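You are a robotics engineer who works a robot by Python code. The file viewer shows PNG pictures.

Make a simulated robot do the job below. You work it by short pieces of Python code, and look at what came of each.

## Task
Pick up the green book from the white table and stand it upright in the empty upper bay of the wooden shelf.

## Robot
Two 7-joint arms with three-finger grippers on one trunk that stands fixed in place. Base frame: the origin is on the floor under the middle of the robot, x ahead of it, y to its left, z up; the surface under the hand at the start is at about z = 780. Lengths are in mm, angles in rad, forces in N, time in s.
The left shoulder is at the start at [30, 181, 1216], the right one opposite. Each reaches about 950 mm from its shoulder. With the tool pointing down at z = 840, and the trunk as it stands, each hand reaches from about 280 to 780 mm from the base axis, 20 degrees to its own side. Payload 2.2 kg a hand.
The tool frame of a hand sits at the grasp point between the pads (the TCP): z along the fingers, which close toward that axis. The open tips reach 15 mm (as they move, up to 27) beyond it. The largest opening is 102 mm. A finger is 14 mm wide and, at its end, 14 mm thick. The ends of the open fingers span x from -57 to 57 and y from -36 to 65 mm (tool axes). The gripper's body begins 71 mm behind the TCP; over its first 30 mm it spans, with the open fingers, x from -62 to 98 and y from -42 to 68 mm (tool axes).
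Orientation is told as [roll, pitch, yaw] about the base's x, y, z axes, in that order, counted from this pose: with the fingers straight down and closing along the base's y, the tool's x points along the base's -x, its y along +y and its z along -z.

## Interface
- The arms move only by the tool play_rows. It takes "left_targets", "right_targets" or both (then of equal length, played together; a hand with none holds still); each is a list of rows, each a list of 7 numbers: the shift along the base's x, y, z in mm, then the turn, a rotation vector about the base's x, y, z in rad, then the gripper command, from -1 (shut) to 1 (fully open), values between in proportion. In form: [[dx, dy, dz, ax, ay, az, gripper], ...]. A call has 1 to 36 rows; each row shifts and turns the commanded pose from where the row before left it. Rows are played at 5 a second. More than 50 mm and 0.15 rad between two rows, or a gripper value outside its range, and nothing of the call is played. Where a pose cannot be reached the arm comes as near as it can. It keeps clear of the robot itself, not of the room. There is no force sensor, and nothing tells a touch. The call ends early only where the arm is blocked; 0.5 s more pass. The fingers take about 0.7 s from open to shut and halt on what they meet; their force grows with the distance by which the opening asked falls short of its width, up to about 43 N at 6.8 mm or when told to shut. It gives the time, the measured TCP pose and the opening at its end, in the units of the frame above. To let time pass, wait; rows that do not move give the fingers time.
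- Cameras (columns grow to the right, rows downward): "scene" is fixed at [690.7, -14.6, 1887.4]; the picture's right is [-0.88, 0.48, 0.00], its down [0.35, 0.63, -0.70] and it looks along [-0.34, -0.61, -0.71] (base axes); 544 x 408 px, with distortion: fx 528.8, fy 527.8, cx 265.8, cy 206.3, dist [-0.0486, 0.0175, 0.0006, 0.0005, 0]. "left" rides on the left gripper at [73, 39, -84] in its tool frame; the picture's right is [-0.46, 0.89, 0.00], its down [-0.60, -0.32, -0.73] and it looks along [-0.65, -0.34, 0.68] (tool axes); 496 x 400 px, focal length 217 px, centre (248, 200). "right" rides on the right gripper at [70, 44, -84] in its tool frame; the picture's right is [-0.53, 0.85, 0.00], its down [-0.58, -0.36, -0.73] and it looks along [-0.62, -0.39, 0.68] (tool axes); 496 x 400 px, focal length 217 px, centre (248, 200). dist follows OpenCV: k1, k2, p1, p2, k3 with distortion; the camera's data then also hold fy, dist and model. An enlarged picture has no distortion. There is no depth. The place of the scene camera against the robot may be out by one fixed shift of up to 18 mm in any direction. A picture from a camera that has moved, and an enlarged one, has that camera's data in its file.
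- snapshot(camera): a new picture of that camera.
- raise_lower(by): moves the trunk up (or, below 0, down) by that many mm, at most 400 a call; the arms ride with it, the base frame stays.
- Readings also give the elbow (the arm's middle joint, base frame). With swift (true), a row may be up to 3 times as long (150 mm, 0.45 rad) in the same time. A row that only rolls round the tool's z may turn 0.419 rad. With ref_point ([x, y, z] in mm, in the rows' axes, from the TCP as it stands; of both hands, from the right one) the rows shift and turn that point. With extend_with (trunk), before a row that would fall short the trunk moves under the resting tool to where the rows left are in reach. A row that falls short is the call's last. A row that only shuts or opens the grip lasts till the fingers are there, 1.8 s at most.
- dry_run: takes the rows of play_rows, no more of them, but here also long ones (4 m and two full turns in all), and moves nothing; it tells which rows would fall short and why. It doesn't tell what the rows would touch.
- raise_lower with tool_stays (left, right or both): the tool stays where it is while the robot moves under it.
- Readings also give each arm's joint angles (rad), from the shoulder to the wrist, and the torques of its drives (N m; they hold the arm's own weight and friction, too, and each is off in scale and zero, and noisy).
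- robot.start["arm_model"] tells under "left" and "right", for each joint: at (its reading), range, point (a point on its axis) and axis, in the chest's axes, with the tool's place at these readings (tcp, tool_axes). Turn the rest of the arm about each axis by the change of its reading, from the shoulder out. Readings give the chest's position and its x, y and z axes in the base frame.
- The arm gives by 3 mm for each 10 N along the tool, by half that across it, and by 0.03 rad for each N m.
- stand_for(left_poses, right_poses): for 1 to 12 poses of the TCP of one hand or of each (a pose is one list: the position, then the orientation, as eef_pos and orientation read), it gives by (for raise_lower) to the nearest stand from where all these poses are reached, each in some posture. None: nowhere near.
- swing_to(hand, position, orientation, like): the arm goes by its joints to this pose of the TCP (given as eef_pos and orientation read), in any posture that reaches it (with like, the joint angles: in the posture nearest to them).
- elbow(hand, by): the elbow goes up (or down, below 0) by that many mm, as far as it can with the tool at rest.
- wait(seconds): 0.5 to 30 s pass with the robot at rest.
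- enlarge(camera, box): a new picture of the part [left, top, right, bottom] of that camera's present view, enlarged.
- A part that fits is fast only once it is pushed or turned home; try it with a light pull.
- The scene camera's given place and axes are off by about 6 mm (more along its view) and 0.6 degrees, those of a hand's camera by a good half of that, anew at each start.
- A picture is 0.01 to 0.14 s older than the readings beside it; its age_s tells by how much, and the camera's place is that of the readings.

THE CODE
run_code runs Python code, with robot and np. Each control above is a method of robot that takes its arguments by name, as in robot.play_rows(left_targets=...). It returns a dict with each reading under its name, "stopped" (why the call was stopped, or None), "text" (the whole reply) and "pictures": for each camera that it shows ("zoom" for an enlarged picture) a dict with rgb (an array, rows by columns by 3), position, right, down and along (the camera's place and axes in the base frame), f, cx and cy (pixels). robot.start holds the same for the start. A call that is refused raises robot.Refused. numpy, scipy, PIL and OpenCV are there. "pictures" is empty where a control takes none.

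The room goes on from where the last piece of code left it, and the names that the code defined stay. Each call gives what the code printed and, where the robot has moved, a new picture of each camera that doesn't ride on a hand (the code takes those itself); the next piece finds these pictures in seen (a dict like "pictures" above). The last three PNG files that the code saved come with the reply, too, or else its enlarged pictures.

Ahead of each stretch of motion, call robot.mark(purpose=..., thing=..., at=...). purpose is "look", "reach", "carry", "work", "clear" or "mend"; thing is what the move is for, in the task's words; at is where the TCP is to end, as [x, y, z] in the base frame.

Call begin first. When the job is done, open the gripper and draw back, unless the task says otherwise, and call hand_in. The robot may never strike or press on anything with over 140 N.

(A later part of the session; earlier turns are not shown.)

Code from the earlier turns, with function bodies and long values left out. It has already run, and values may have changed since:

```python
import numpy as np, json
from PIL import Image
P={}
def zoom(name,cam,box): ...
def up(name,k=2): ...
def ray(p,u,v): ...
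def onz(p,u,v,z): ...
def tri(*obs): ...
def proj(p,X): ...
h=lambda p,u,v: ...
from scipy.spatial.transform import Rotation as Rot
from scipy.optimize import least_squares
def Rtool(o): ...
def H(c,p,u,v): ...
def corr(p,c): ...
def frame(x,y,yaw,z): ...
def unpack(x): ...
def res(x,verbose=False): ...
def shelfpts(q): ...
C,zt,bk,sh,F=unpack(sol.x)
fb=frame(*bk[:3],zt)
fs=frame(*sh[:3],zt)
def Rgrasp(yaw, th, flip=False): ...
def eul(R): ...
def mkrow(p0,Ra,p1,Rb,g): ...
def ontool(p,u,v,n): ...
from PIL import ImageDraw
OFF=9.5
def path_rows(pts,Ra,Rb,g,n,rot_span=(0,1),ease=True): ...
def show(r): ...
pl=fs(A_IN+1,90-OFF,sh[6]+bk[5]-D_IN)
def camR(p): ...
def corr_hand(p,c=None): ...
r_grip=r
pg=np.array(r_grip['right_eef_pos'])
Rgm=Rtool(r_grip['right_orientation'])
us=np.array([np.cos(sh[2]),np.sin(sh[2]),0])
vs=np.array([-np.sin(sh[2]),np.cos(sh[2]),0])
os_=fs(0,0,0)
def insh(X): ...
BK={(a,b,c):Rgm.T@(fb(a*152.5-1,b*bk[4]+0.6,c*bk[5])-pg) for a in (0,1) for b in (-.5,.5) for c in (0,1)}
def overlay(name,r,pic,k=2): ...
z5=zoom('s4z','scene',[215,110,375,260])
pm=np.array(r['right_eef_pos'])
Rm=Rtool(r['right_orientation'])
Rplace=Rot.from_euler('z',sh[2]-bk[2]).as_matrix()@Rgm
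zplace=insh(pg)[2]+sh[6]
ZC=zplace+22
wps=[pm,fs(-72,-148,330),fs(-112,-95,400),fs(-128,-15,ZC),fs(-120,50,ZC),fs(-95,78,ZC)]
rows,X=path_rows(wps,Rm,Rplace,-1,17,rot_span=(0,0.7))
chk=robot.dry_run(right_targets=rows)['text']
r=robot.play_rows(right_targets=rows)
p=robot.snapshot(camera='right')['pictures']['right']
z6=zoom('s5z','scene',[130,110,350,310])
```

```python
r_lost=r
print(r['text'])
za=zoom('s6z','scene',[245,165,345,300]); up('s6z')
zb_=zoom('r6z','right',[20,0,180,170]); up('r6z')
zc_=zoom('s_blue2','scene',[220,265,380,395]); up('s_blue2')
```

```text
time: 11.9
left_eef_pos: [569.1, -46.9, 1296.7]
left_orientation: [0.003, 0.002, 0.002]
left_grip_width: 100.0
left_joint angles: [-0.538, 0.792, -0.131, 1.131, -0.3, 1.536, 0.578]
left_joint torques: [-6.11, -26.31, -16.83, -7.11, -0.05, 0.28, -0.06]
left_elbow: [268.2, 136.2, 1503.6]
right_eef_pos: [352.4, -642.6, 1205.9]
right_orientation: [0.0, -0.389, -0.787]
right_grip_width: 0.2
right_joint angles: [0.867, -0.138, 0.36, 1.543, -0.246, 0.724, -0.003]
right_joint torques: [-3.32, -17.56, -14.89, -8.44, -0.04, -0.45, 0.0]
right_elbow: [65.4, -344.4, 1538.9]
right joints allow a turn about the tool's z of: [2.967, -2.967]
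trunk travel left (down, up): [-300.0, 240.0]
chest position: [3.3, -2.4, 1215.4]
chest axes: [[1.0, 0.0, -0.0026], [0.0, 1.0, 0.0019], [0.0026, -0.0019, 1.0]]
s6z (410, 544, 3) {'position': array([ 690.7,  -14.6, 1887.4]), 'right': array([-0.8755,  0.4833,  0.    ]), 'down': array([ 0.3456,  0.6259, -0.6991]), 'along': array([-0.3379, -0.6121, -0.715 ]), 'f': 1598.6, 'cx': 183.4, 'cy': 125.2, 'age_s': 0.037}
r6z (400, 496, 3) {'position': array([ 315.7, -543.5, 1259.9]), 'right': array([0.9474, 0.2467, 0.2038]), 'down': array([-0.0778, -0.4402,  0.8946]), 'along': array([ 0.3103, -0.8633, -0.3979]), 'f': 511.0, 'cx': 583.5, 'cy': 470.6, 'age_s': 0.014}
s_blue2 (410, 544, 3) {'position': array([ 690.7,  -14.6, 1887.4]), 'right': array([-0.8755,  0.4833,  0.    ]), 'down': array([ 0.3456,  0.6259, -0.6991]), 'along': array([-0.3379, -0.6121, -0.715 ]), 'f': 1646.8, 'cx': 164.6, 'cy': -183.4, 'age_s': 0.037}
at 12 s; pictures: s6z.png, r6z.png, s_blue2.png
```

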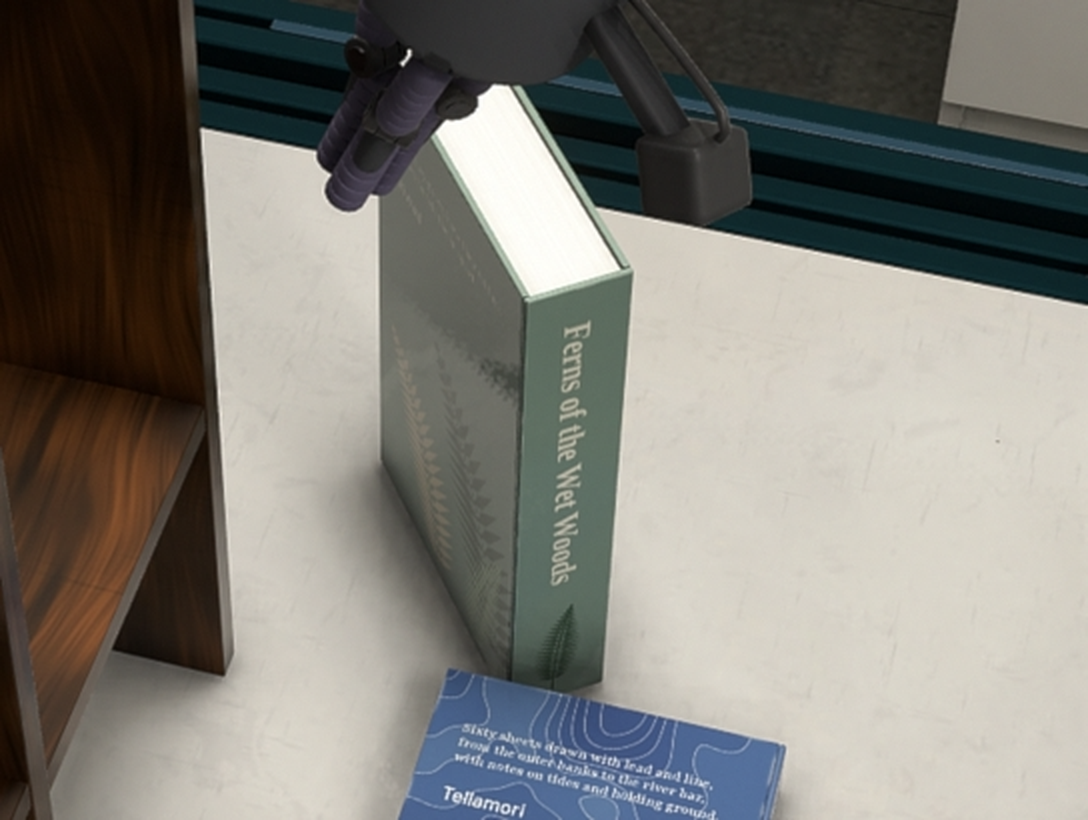

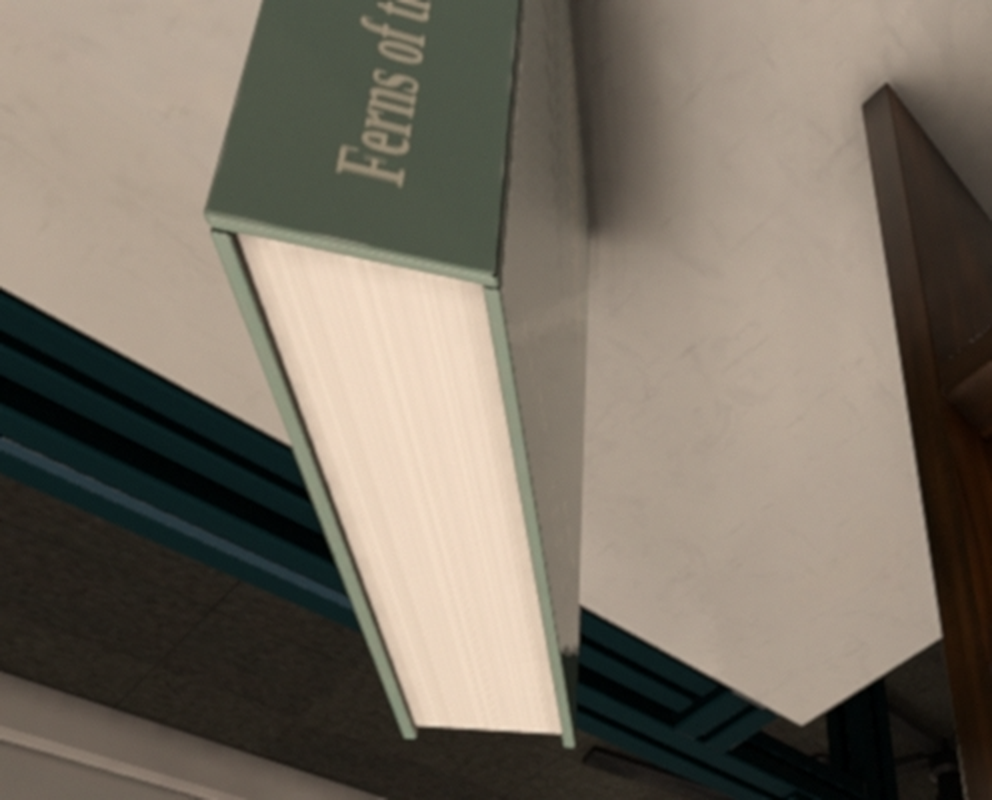

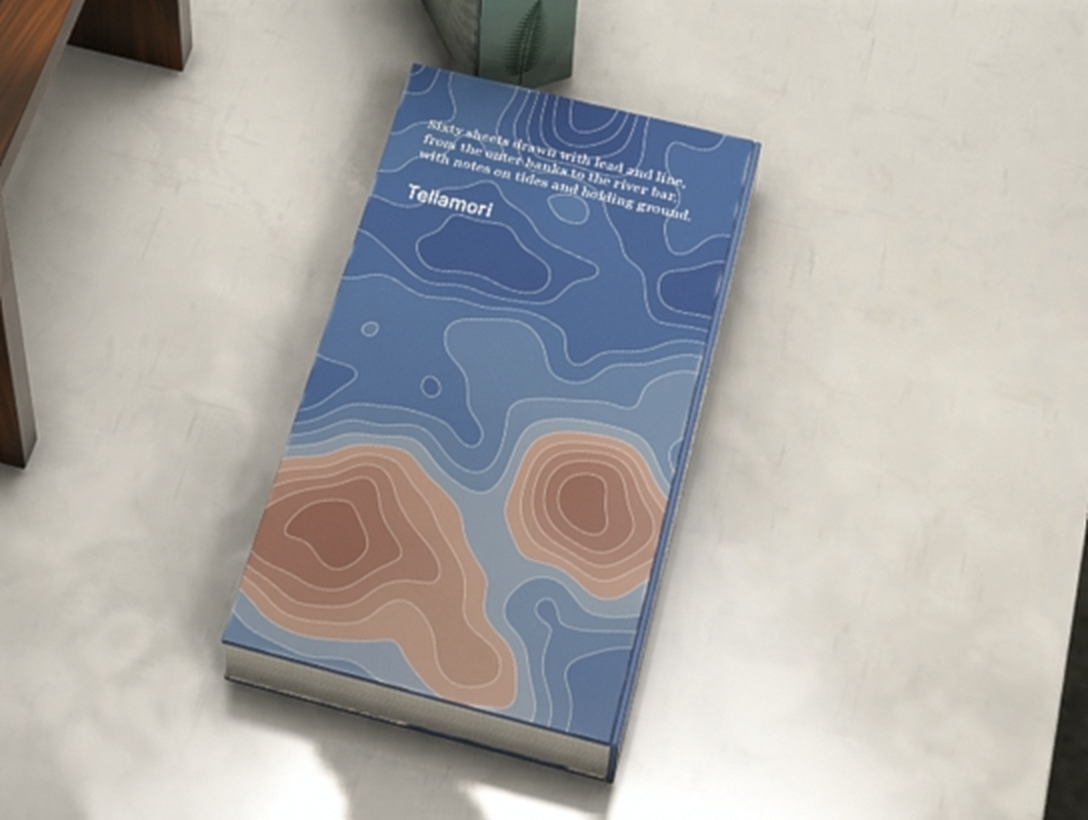

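```python
import cv2
zac=corr(za,C['s']); zbc=corr_hand(zb_)
obs=[((0,.5,1),zac,526,302),((0,-.5,1),zac,633,271),((1,.5,0),zac,381,459),((0,-.5,0),zac,602,682),
     ((0,.5,1),zbc,497,277),((0,-.5,1),zbc,205,211),((1,.5,1),zbc,575,748),((1,-.5,1),zbc,403,739)]
def rr(x):
    f=frame(x[0],x[1],x[2],zt+x[3])
    return np.concatenate([proj(p,f(a*152.3,b*bk[4],c*bk[5]))-[u/2,v/2] for (a,b,c),p,u,v in obs])
s=least_squares(rr,[240,-710,-1.5,0]); print(s.x,rr(s.x).round(1))
b2=s.x; fb2=frame(*b2[:3],zt)
print('centre',fb2(76,0,0),insh(fb2(76,0,0)),'corners in shelf',[insh(fb2(a,b,0)).round() for a in (0,152) for b in (-22,22)])
# creep check
def gray(p): return cv2.cvtColor(p['rgb'],cv2.COLOR_RGB2GRAY).astype(np.float32)
for nm,(x0_,y0,x1,y1) in {'F':(112,85,156,142),'corner':(205,140,255,185),'farcorner':(260,235,305,268),'finger':(325,155,375,200)}.items():
    for a,b in [('r2','r3'),('r3','r4')]:
        A_=gray(P[a])[y0:y1,x0_:x1];B_=gray(P[b])[y0:y1,x0_:x1]
        w=np.eye(2,3,dtype=np.float32)
        try:
            cc,w=cv2.findTransformECC(A_,B_,w,cv2.MOTION_TRANSLATION); print(nm,a,b,w[:,2].round(2),round(cc,3))
        except Exception as e: print(nm,a,b,'fail')
A_=P['r3']['rgb'][100:330,270:420];B_=P['r4']['rgb'][100:330,270:420]
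Image.fromarray(np.hstack([A_,B_])).resize((1200,920),Image.LANCZOS).save('cmp.png')
im=Image.fromarray(z5['rgb'][60:230,160:320]).resize((960,1020),Image.LANCZOS); im.save('cmp2.png')
```

```text
[ 244.2718 -688.0023   -1.7034   -0.1997] [ 1.3  1.   1.3  0.9  1.3 -1.   1.3  0.   0.3 -0.2  0.8  0.8 -0.8  0.2
  1.3  0.1]
centre [ 234.2231 -763.3351  781.511 ] [-95.841  -89.7328   0.    ] corners in shelf [array([-159.,  -43.,    0.]), array([-124.,  -16.,    0.]), array([ -67., -164.,    0.]), array([ -32., -137.,    0.])]
F r2 r3 [ 1.74 -1.03] 0.985
F r3 r4 [-0.19  0.06] 0.932
corner r2 r3 [ 4.08 -0.62] 0.953
corner r3 r4 [-0.11  0.18] 0.928
farcorner r2 r3 [0.74 0.73] 0.999
farcorner r3 r4 [-0.17  0.02] 0.999
finger r2 r3 fail
finger r3 r4 [-0.12 -0.01] 0.933
at 12 s; pictures: cmp.png, cmp2.png
```

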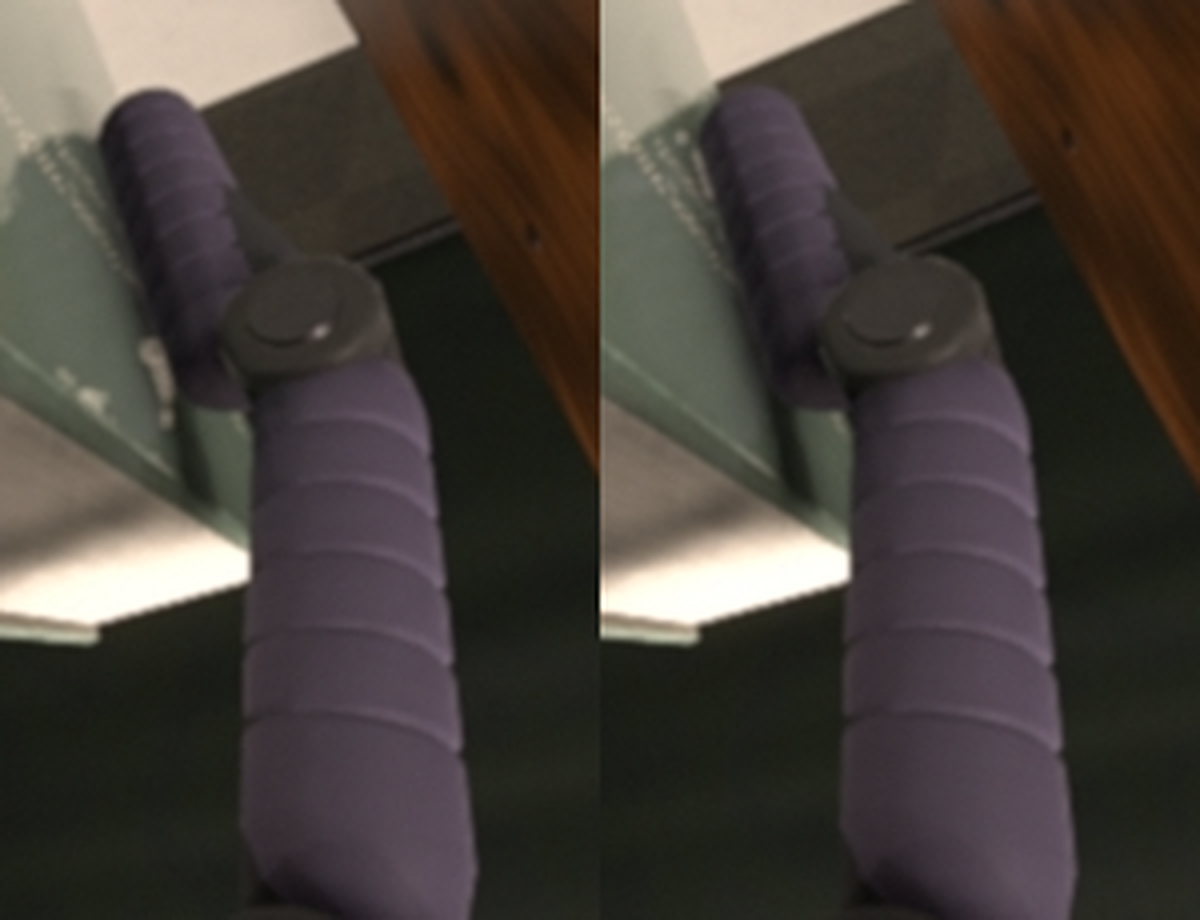

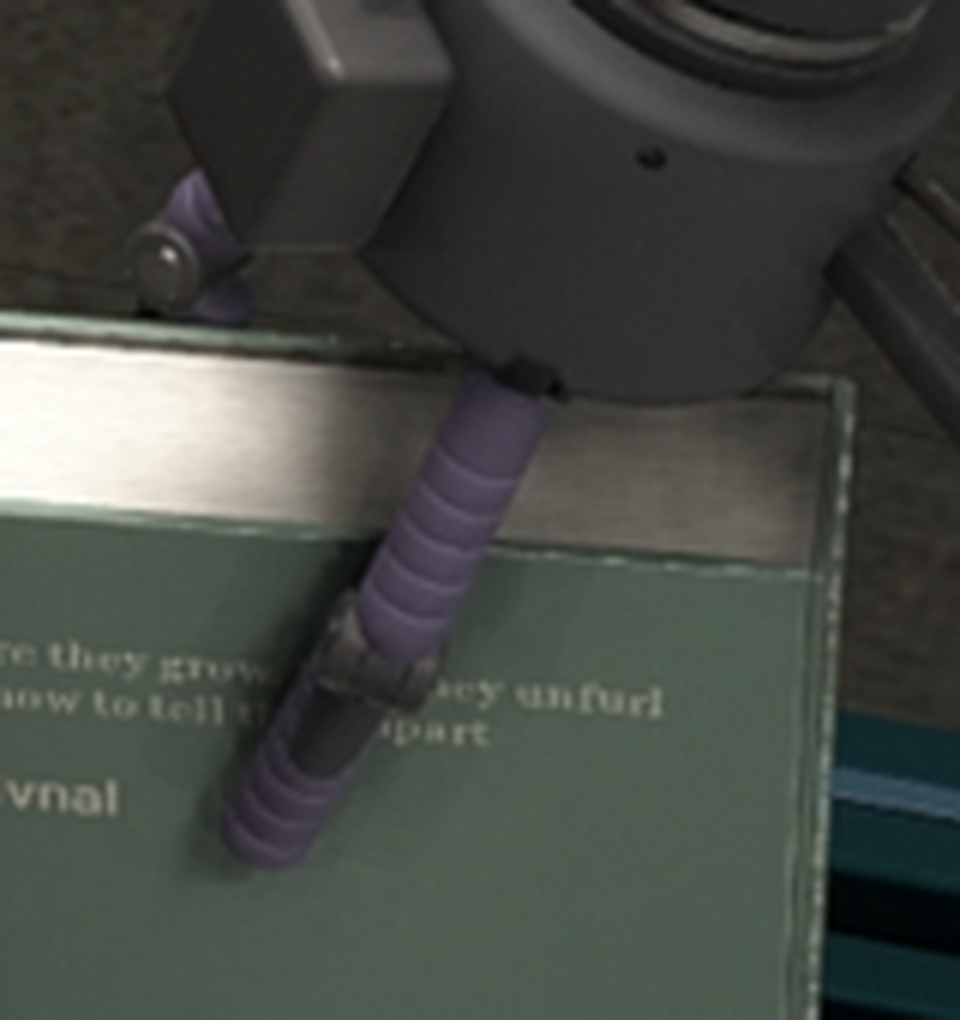

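```python
def cam_in_tool(p,r):
    pm=np.array(r['right_eef_pos']); Rm=Rtool(r['right_orientation']); q=dict(p)
    q['position']=Rm.T@(p['position']-pm)
    for k in ['right','down','along']: q[k]=Rm.T@p[k]
    return q
ct=cam_in_tool(corr_hand(P['r3']),r_grip)
def onpl(u,v,n):
    o,d=ray(ct,u/2,v/2); n=np.array(n,float); X=o-d*(o@n)/(d@n); return X
def link(l,rgt,n,nm):
    a=ray(ct,l[0]/2,l[1]/2)[1]; b=ray(ct,rgt[0]/2,rgt[1]/2)[1]; m=(a+b)/np.linalg.norm(a+b)
    o=ct['position']; n=np.array(n,float); t=-(o@n)/(m@n); X=o+m*t
    print(nm,X.round(1),'r',np.hypot(*X[:2]).round(1),'radius',(t*np.sin(np.arccos(a@b)/2)).round(1))
n1=(1,0,0); n3=(0.5,0.866,0)
link((666,415),(754,412),n1,'single prox low'); link((663,520),(764,518),n1,'single prox mid'); link((662,630),(777,628),n1,'single prox high')
link((229,500),(325,500),n3,'near prox mid'); link((217,630),(328,632),n3,'near prox high')
link((591,272),(642,262),n1,'single tip'); link((617,370),(668,358),n1,'single pad top')
for k,t in BK.items():
    if k[2]==1: print(k,t.round(1),(2*proj(ct,t)).round())
# book mass from the torque change
M=robot.start['arm_model']['right']
def fk(q):
    pts=[np.array(p,float) for p in M['point']]; ax=[np.array(a,float) for a in M['axis']]; tcp=np.array(M['tcp'],float); A=np.array(M['tool_axes']).T
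    for i in range(7):
        Rm=Rot.from_rotvec(ax[i]/np.linalg.norm(ax[i])*(q[i]-M['at'][i])).as_matrix()
        for j in range(i+1,7): pts[j]=pts[i]+Rm@(pts[j]-pts[i]); ax[j]=Rm@ax[j]
        tcp=pts[i]+Rm@(tcp-pts[i]); A=Rm@A
    return pts,ax,tcp,A
pts,ax,tcp,A=fk([1.36,0.41,0.297,1.082,0.281,0.742,-0.934])
print('lever (m) per joint',[round(float(np.cross(tcp-p,[0,0,-1])@a/1000),3) for p,a in zip(pts,ax)])
```

```text
single prox low [  0.   44.2 -35.6] r 44.2 radius 7.0
single prox mid [  0.   38.6 -54.4] r 38.6 radius 6.9
single prox high [  0.   34.5 -69.2] r 34.5 radius 7.0
near prox mid [ 34.7 -20.  -50.1] r 40.0 radius 7.0
near prox high [ 29.9 -17.3 -68.8] r 34.5 radius 6.9
single tip [ 0.  38.1 19.8] r 38.1 radius 6.7
single pad top [  0.   36.4 -18. ] r 36.4 radius 5.2
(0, -0.5, 1) [ 54.7 -10.7 -58.7] [157. 467.]
(0, 0.5, 1) [ 54.9  32.5 -58.6] [477. 286.]
(1, -0.5, 1) [-86.6 -10.2  -1.2] [589. 517.]
(1, 0.5, 1) [-86.4  33.1  -1.2] [699. 486.]
lever (m) per joint [0.066, 0.684, 0.557, 0.376, -0.047, 0.052, 0.0]
at 12 s; pictures: none, as the robot has not moved
```

```python
TH=np.radians(15); A_IN=74; D_IN=44
pm=np.array(r['right_eef_pos']); Rm=Rtool(r['right_orientation'])
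Rg=Rgrasp(b2[2],TH); Rp=Rgrasp(sh[2],TH)
g=fb2(A_IN,-OFF,bk[5]-D_IN); pre=g-Rg[:,2]*110
pl=fs(A_IN,90-OFF,sh[6]+bk[5]-D_IN); front=fs(-110,78,sh[6]+bk[5]-D_IN+20)
chk=robot.dry_run(right_targets=[mkrow(pm,Rm,pre,Rg,1),mkrow(pre,Rg,g,Rg,1),mkrow(g,Rg,g+[0,0,80],Rg,1),mkrow(g+[0,0,80],Rg,front,Rp,1),mkrow(front,Rp,pl+[0,0,20],Rp,1),mkrow(pl+[0,0,20],Rp,pl,Rp,1),mkrow(pl,Rp,pl-Rp[:,2]*110,Rp,1)])['text']
print(chk,g,pre,pl,eul(Rg))
assert 'every row is in reach' in chk
rows,X=path_rows([pm,(pm+pre)/2+[-8,8,18],pre],Rm,Rg,1,11)
robot.mark(purpose='mend',thing='green book',at=[float(v) for v in g])
r=robot.play_rows(right_targets=rows); show(r)
p=robot.snapshot(camera='right')['pictures']['right']; P['r7']=p
im=Image.fromarray(p['rgb']).resize((992,800),Image.LANCZOS); d=ImageDraw.Draw(im)
for a in (0,152.3):
    for b in (-21.6,21.6):
        u,v=2*proj(corr_hand(p),fb2(a,b,bk[5])); d.ellipse([u-3,v-3,u+3,v+3],outline='red')
im.save('r7.png')
z7=zoom('r7z','right',[165,20,345,190]); up('r7z')
```

```text
every row is in reach [ 225.0709 -760.0965  995.0071] [ 228.8352 -731.8764 1101.2589] [ 474.6902 -762.4758 1173.6365] [ 0.     -0.2618 -1.7034]
max step 23.9 0.12
stopped None
time 14.5
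right_eef_pos [228.2, -733.1, 1100.1]
right_orientation [-0.004, -0.261, -1.707]
right_grip_width 99.9
right_joint angles [1.122, 0.051, 0.422, 1.395, -0.419, 0.768, 0.819]
right_joint torques [-2.31, -20.56, -16.1, -7.96, -0.32, -0.16, 0.03]
right_elbow [86.9, -407.3, 1492.7]
chest position [4.3, -3.7, 1214.2]
r7z (400, 496, 3) {'position': array([ 283.7, -649.7, 1165.7]), 'right': array([ 0.7685, -0.6254,  0.1352]), 'down': array([-0.4071, -0.3148,  0.8574]), 'along': array([-0.4937, -0.7139, -0.4966]), 'f': 511.0, 'cx': 231.5, 'cy': 423.5, 'age_s': 0.027}
at 14 s; pictures: scene, r7.png, r7z.png
```

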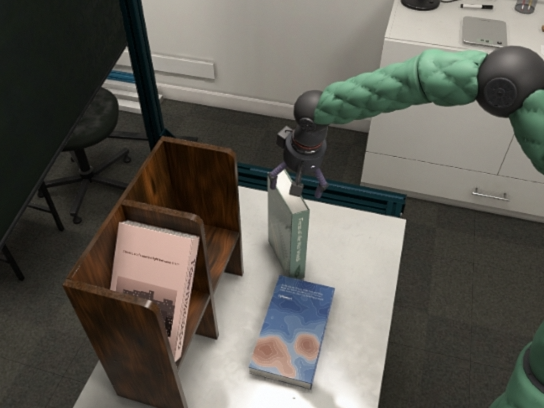

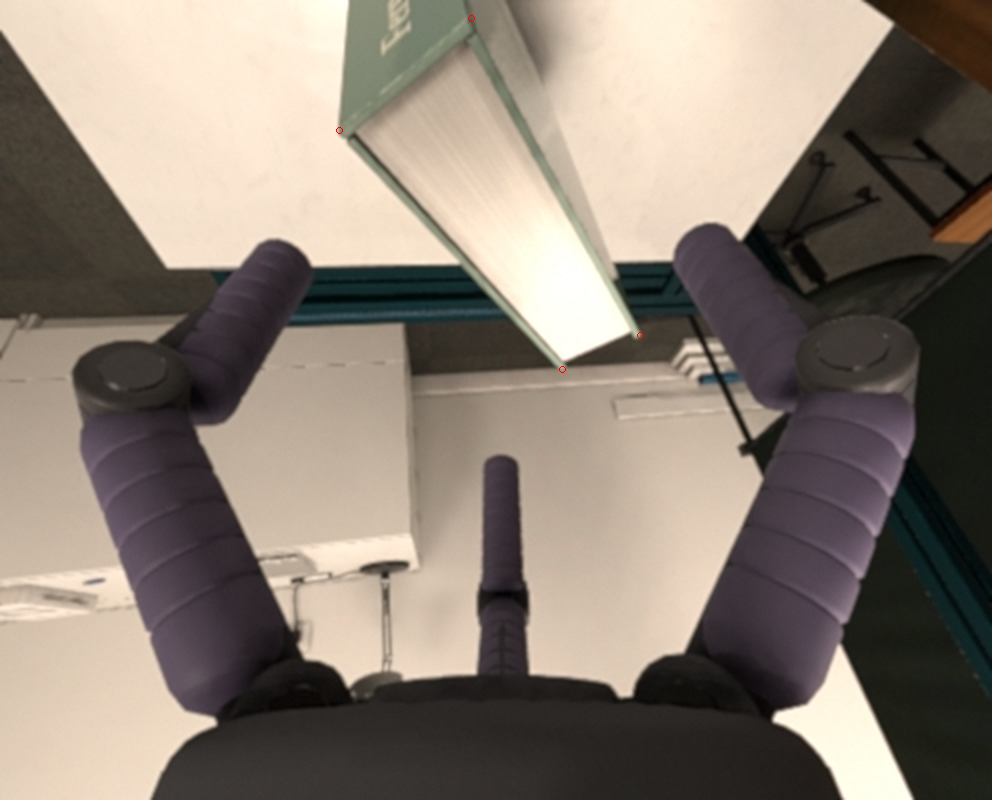

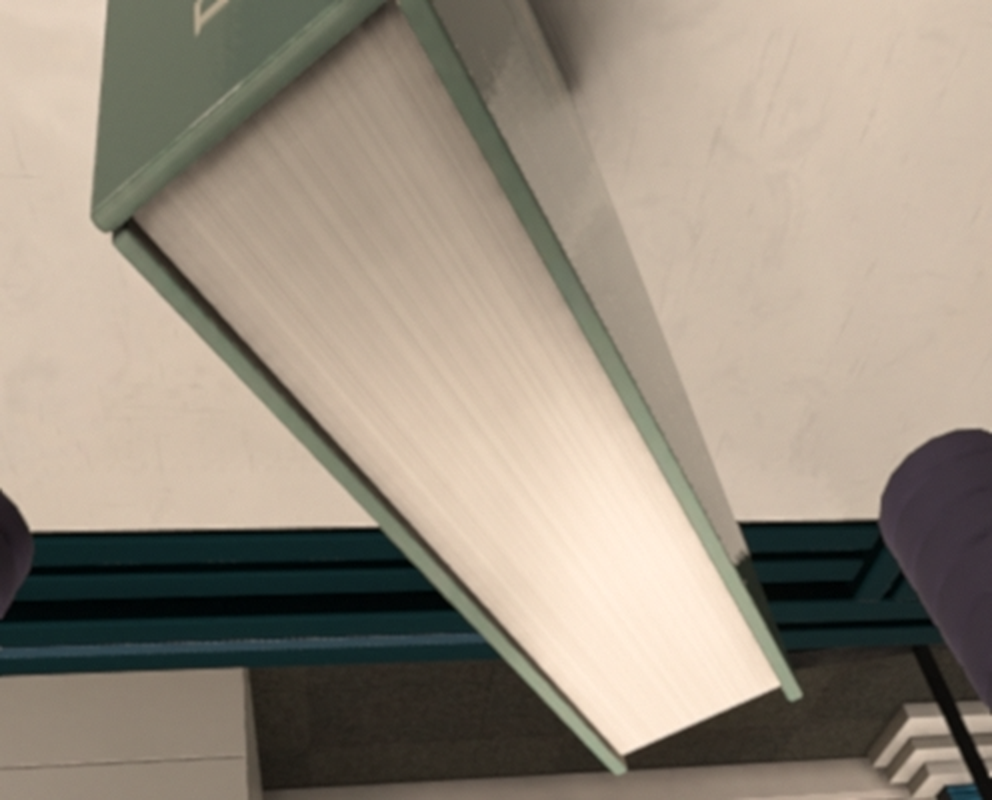

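```python
pm=np.array(r['right_eef_pos']); Rm=Rtool(r['right_orientation'])
rows,X=path_rows([pm,g+[0,0,1]],Rm,Rg,1,6)
r=robot.play_rows(right_targets=rows); show(r); print('target',g,eul(Rg))
ub=np.array([np.cos(b2[2]),np.sin(b2[2]),0]); vb=np.array([-np.sin(b2[2]),np.cos(b2[2]),0])
e=np.array(r['right_eef_pos'])-g; print('err',e@ub,e@vb,e[2])
if r['stopped'] is None and abs(e@vb)<3 and abs(e[2])<4:
    r=robot.play_rows(right_targets=[[0,0,0,0,0,0,-1]]); show(r); r_grip=r
p=robot.snapshot(camera='right')['pictures']['right']; P['r8']=p
Image.fromarray(p['rgb']).resize((992,800),Image.LANCZOS).save('r8.png')
pg=np.array(r['right_eef_pos']); Rgm=Rtool(r['right_orientation'])
BK={(a,b,c):Rgm.T@(fb2(a*152.3,b*bk[4],c*bk[5])-pg) for a in (0,1) for b in (-.5,.5) for c in (0,1)}
z8=zoom('s8z','scene',[215,130,375,290]); overlay('s8z',r,corr(z8,C['s']))
```

```text
max step 24.7 0.001
stopped None
time 16.1
right_eef_pos [225.8, -761.2, 997.9]
right_orientation [0.003, -0.265, -1.706]
right_grip_width 99.9
right_joint angles [1.178, 0.237, 0.48, 1.302, -0.456, 0.602, 0.843]
right_joint torques [-2.69, -23.0, -16.07, -7.14, -0.27, -0.18, 0.01]
right_elbow [105.3, -451.7, 1434.4]
chest position [4.3, -3.8, 1214.2]
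target [ 225.0709 -760.0965  995.0071] [ 0.     -0.2618 -1.7034]
err 0.997389711773295 0.868579601242152 2.8929063217564135
stopped None
time 18.1
right_eef_pos [225.8, -761.2, 998.1]
right_orientation [0.003, -0.265, -1.701]
right_grip_width 59.8
right_joint angles [1.178, 0.237, 0.478, 1.302, -0.452, 0.604, 0.834]
right_joint torques [-2.73, -22.88, -17.07, -7.55, -0.25, -0.14, -0.03]
right_elbow [105.3, -451.7, 1434.4]
chest position [4.3, -3.6, 1214.2]
s8z (410, 544, 3) {'position': array([ 690.7,  -14.6, 1887.4]), 'right': array([-0.8755,  0.4833,  0.    ]), 'down': array([ 0.3456,  0.6259, -0.6991]), 'along': array([-0.3379, -0.6121, -0.715 ]), 'f': 1347.4, 'cx': 197.1, 'cy': 195.3, 'age_s': 0.035}
(0, -0.5, 0) 595 754 [-159.1  -42.3    0. ]
(0, -0.5, 1) 621 409 [-159.1  -42.3  257.5]
(0, 0.5, 0) 517 779 [-124.7  -16.2    0. ]
(0, 0.5, 1) 531 435 [-124.7  -16.2  257.5]
(1, -0.5, 0) 482 542 [ -66.8 -163.5    0. ]
(1, -0.5, 1) 490 193 [ -66.8 -163.5  257.5]
(1, 0.5, 0) 408 565 [ -32.4 -137.4    0. ]
(1, 0.5, 1) 406 216 [ -32.4 -137.4  257.5]
at 18 s; pictures: scene, r8.png, s8z.png
```

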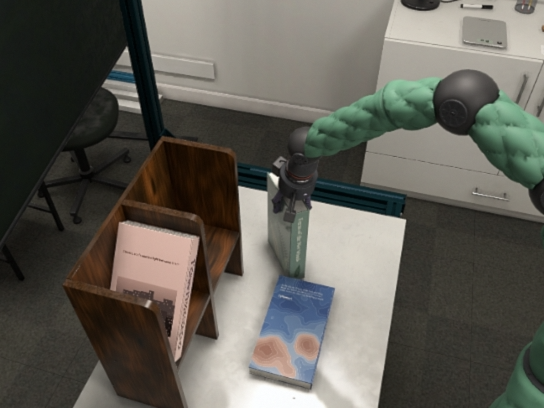

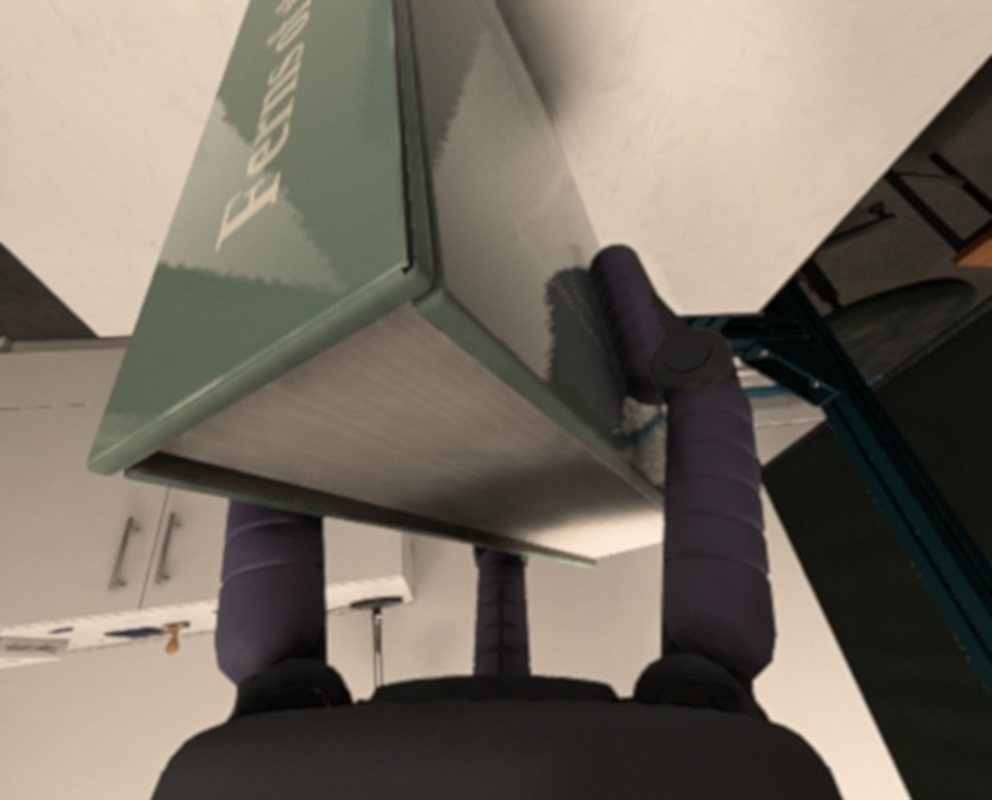

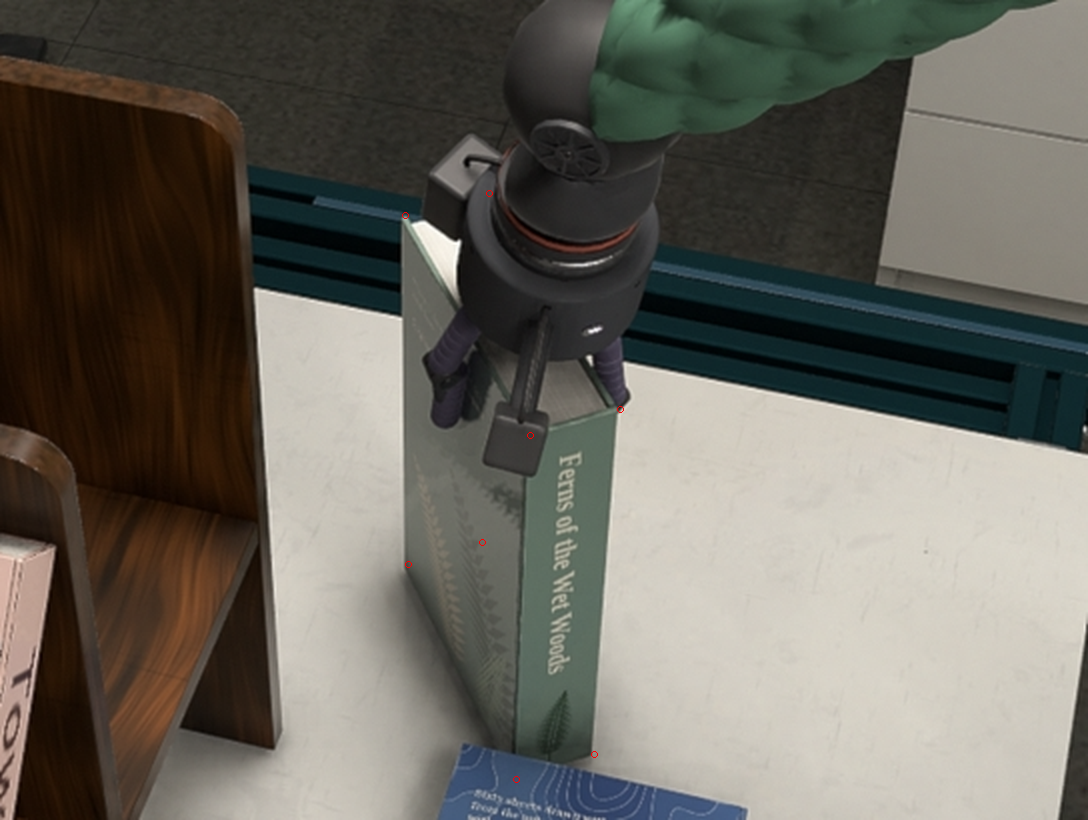

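```python
print(insh(pg))
Rplace=Rot.from_euler('z',sh[2]-b2[2]).as_matrix()@Rgm
Rmid=Rot.from_euler('z',0.3*(sh[2]-b2[2])).as_matrix()@Rgm
zplace=insh(pg)[2]+sh[6]
pl=fs(75,80,zplace)
robot.mark(purpose='carry',thing='green book',at=[float(v) for v in pl])
rows,X=path_rows([pg,pg+[0,0,45]+ub*2,pg+[0,0,90]-us*6+vs*6],Rgm,Rmid,-1,9,rot_span=(0.45,1))
r=robot.play_rows(right_targets=rows); show(r)
def creep(a,b):
    for nm,(x0_,y0,x1,y1) in {'F':(105,85,145,128),'corner':(190,125,230,165),'farcorner':(265,262,305,290)}.items():
        A_=gray(P[a])[y0:y1,x0_:x1];B_=gray(P[b])[y0:y1,x0_:x1]; w=np.eye(2,3,dtype=np.float32)
        try: cc,w=cv2.findTransformECC(A_,B_,w,cv2.MOTION_TRANSLATION); print(nm,w[:,2].round(2),round(cc,3))
        except Exception as e: print(nm,'fail')
p=robot.snapshot(camera='right')['pictures']['right']; P['r9']=p; creep('r8','r9')
Image.fromarray(p['rgb']).resize((992,800),Image.LANCZOS).save('r9.png')
z9=zoom('s9z','scene',[215,110,375,290]); overlay('s9z',r,corr(z9,C['s']))
```

```text
[-103.3175  -94.161   216.589 ]
max step 14.3 0.075
stopped None
time 20.2
right_eef_pos [225.6, -752.8, 1086.9]
right_orientation [-0.001, -0.262, -1.426]
right_grip_width 59.5
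right_joint angles [1.18, 0.099, 0.398, 1.377, -0.286, 0.698, 0.403]
right_joint torques [-2.8, -23.63, -18.05, -8.98, -0.03, -0.23, -0.02]
right_elbow [84.3, -418.3, 1482.5]
chest position [4.3, -3.8, 1214.2]
F [ 1.04 -1.13] 0.758
corner [-0.19  0.13] 0.942
farcorner [1.35 0.18] 0.972
s9z (410, 544, 3) {'position': array([ 690.7,  -14.6, 1887.4]), 'right': array([-0.8755,  0.4833,  0.    ]), 'down': array([ 0.3456,  0.6259, -0.6991]), 'along': array([-0.3379, -0.6121, -0.715 ]), 'f': 1197.5, 'cx': 205.6, 'cy': 219.2, 'age_s': 0.029}
(0, -0.5, 0) 635 657 [-178.1  -53.8   89.1]
(0, -0.5, 1) 665 317 [-176.9  -53.5  346.6]
(0, 0.5, 0) 574 695 [-152.   -19.3   88.9]
(0, 0.5, 1) 594 356 [-150.8  -19.   346.4]
(1, -0.5, 0) 466 494 [ -56.5 -145.6   88.6]
(1, -0.5, 1) 468 153 [ -55.3 -145.2  346.1]
(1, 0.5, 0) 407 528 [ -30.5 -111.    88.5]
(1, 0.5, 1) 399 186 [ -29.3 -110.7  345.9]
at 20 s; pictures: scene, r9.png, s9z.png
```

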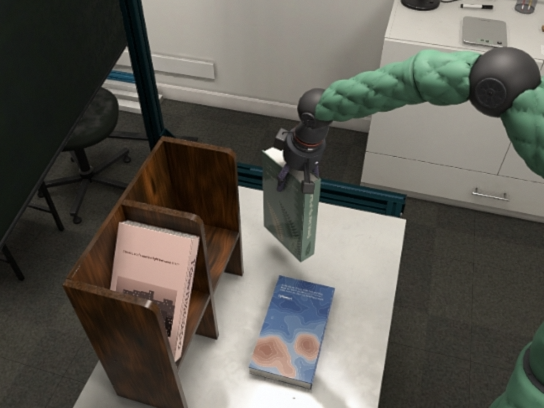

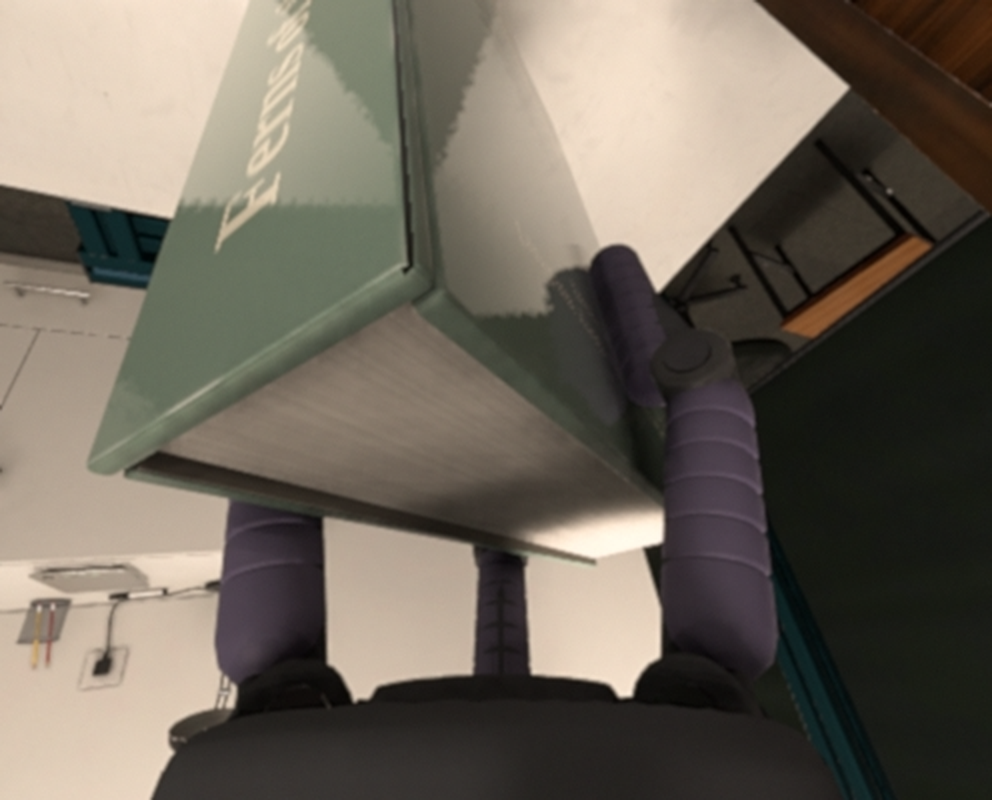

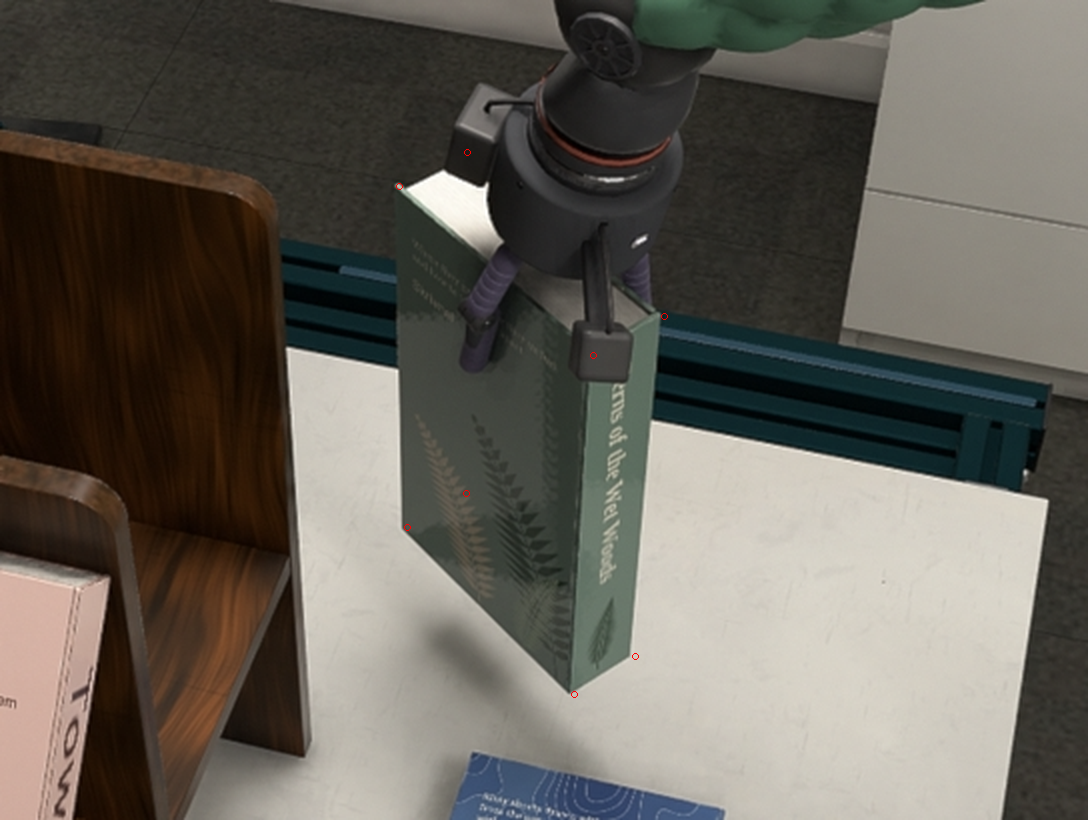

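```python
pm=np.array(r['right_eef_pos']); Rm=Rtool(r['right_orientation'])
ZC=zplace+20
wps=[pm,fs(-116,-58,365),fs(-120,0,ZC-8),fs(-113,52,ZC),fs(-90,77,ZC)]
rows,X=path_rows(wps,Rm,Rplace,-1,16,rot_span=(0,0.9))
print(insh(X).round())
chk=robot.dry_run(right_targets=rows)['text']; print(chk)
assert 'every row is in reach' in chk
r=robot.play_rows(right_targets=rows); show(r); print('target',wps[-1],eul(Rplace))
p=robot.snapshot(camera='right')['pictures']['right']; P['r10']=p; creep('r8','r10')
Image.fromarray(p['rgb']).resize((992,800),Image.LANCZOS).save('r10.png')
z10=zoom('s10z','scene',[130,110,350,310]); overlay('s10z',r,corr(z10,C['s']))
```

```text
max step 20.6 0.064
[[-109.  -88.  305.]
 [-110.  -86.  310.]
 [-111.  -83.  318.]
 [-112.  -79.  328.]
 [-113.  -73.  341.]
 [-115.  -65.  355.]
 [-116.  -54.  370.]
 [-118.  -40.  384.]
 [-119.  -24.  396.]
 [-120.   -6.  405.]
 [-120.   14.  411.]
 [-119.   32.  414.]
 [-115.   48.  415.]
 [-108.   59.  415.]
 [-100.   68.  415.]
 [ -94.   73.  415.]
 [ -90.   77.  415.]]
every row is in reach
stopped None
time 24.0
right_eef_pos [356.0, -650.6, 1197.5]
right_orientation [0.01, -0.267, -0.778]
right_grip_width 59.5
right_joint angles [0.869, -0.033, 0.325, 1.438, -0.223, 0.885, -0.033]
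right_joint torques [-3.31, -20.05, -16.51, -9.29, 0.12, -0.43, -0.01]
right_elbow [86.3, -364.6, 1524.2]
chest position [4.6, -3.5, 1214.2]
target [ 355.9754 -649.2723 1196.7294] [ 0.003  -0.265  -0.7806]
F [ 0.22 -0.05] 0.93
corner [-0.91  1.43] 0.686
farcorner [-4.88 -0.55] 0.755
s10z (410, 544, 3) {'position': array([ 690.7,  -14.6, 1887.4]), 'right': array([-0.8755,  0.4833,  0.    ]), 'down': array([ 0.3456,  0.6259, -0.6991]), 'along': array([-0.3379, -0.6121, -0.715 ]), 'f': 1075.4, 'cx': 324.8, 'cy': 197.2, 'age_s': 0.014}
(0, -0.5, 0) 788 623 [-163.6   64.2  199.2]
(0, -0.5, 1) 812 273 [-164.1   62.5  456.7]
(0, 0.5, 0) 769 686 [-163.8  107.5  199.5]
(0, 0.5, 1) 789 337 [-164.3  105.7  457. ]
(1, -0.5, 0) 521 563 [-11.3  64.9 199.5]
(1, -0.5, 1) 494 213 [-11.8  63.2 457. ]
(1, 0.5, 0) 495 623 [-11.5 108.1 199.8]
(1, 0.5, 1) 463 273 [-12.  106.4 457.3]
at 24 s; pictures: scene, r10.png, s10z.png
```

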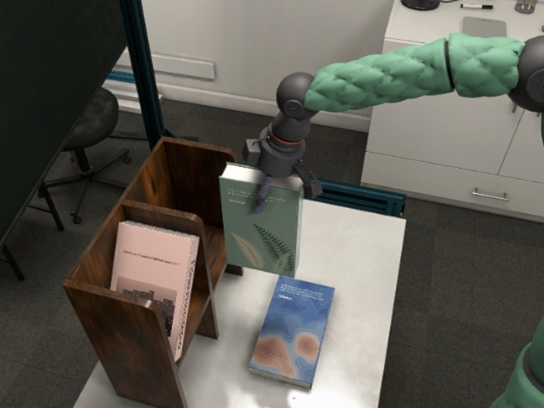

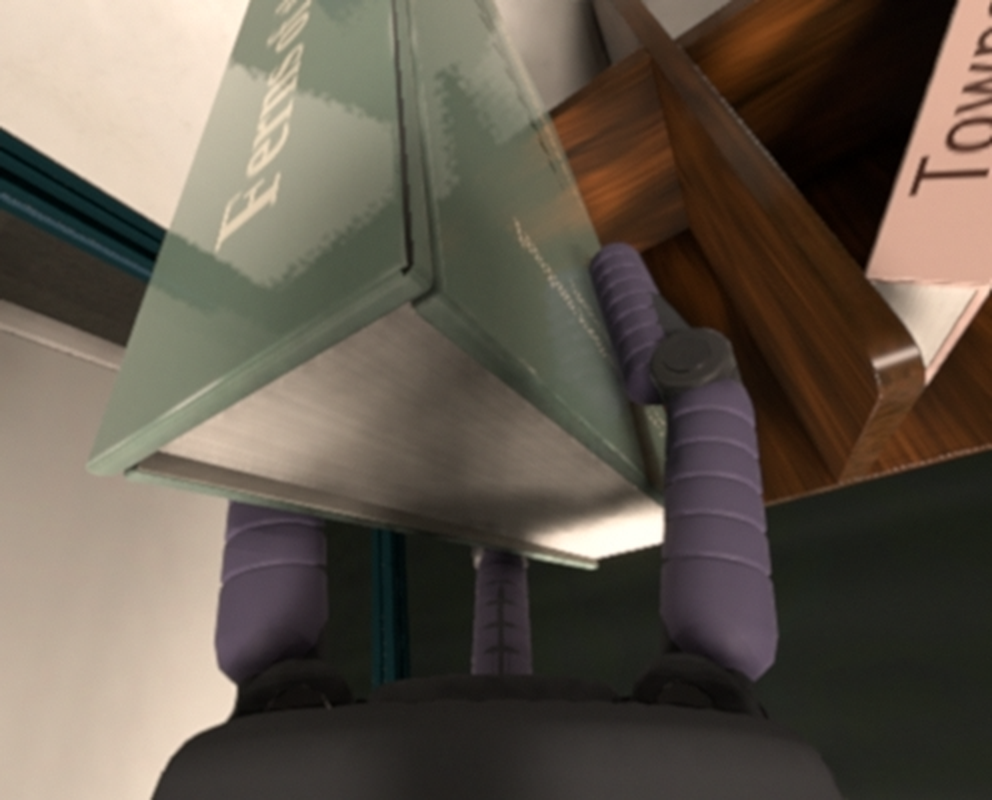

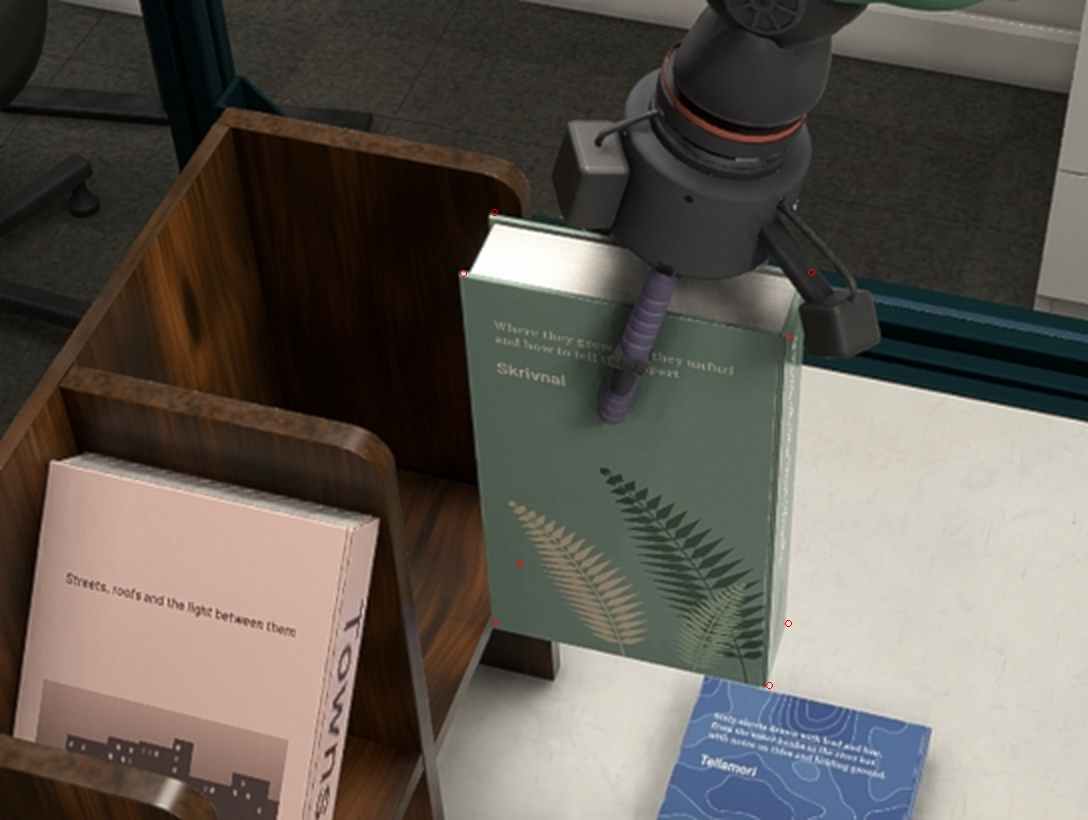

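```python
p5=corr_hand(P['r5'])
im=P['r5']['rgb'].astype(float); im=(255*(im/255)**0.6).astype(np.uint8)
k=4; im=Image.fromarray(im).resize((496*k,400*k),Image.LANCZOS); d=ImageDraw.Draw(im)
Wb,t,Din,zb,Ht,tb=sh[3:]
for X in [(0,0,0),(0,-t,0),(0,0,zb),(0,Wb,zb),(Din,0,zb),(Din,Wb,zb),(Din,Wb,Ht),(Din+tb,Wb,Ht)]:
    u,v=k*proj(p5,fs(*X))+(k-1)/2*0; d.ellipse([u-4,v-4,u+4,v+4],outline='cyan'); print(np.round(X),round(u/2),round(v/2))
im.crop((680,0,1800,950)).save('chk.png')
```

```text
[0 0 0] 379 37
[  0. -14.   0.] 368 47
[  0.   0. 179.] 402 170
[  0. 179. 179.] 632 -3
[155.   0. 179.] 501 273
[155. 179. 179.] 672 177
[155. 179. 421.] 805 427
[164. 179. 421.] 804 430
at 24 s; pictures: chk.png
```

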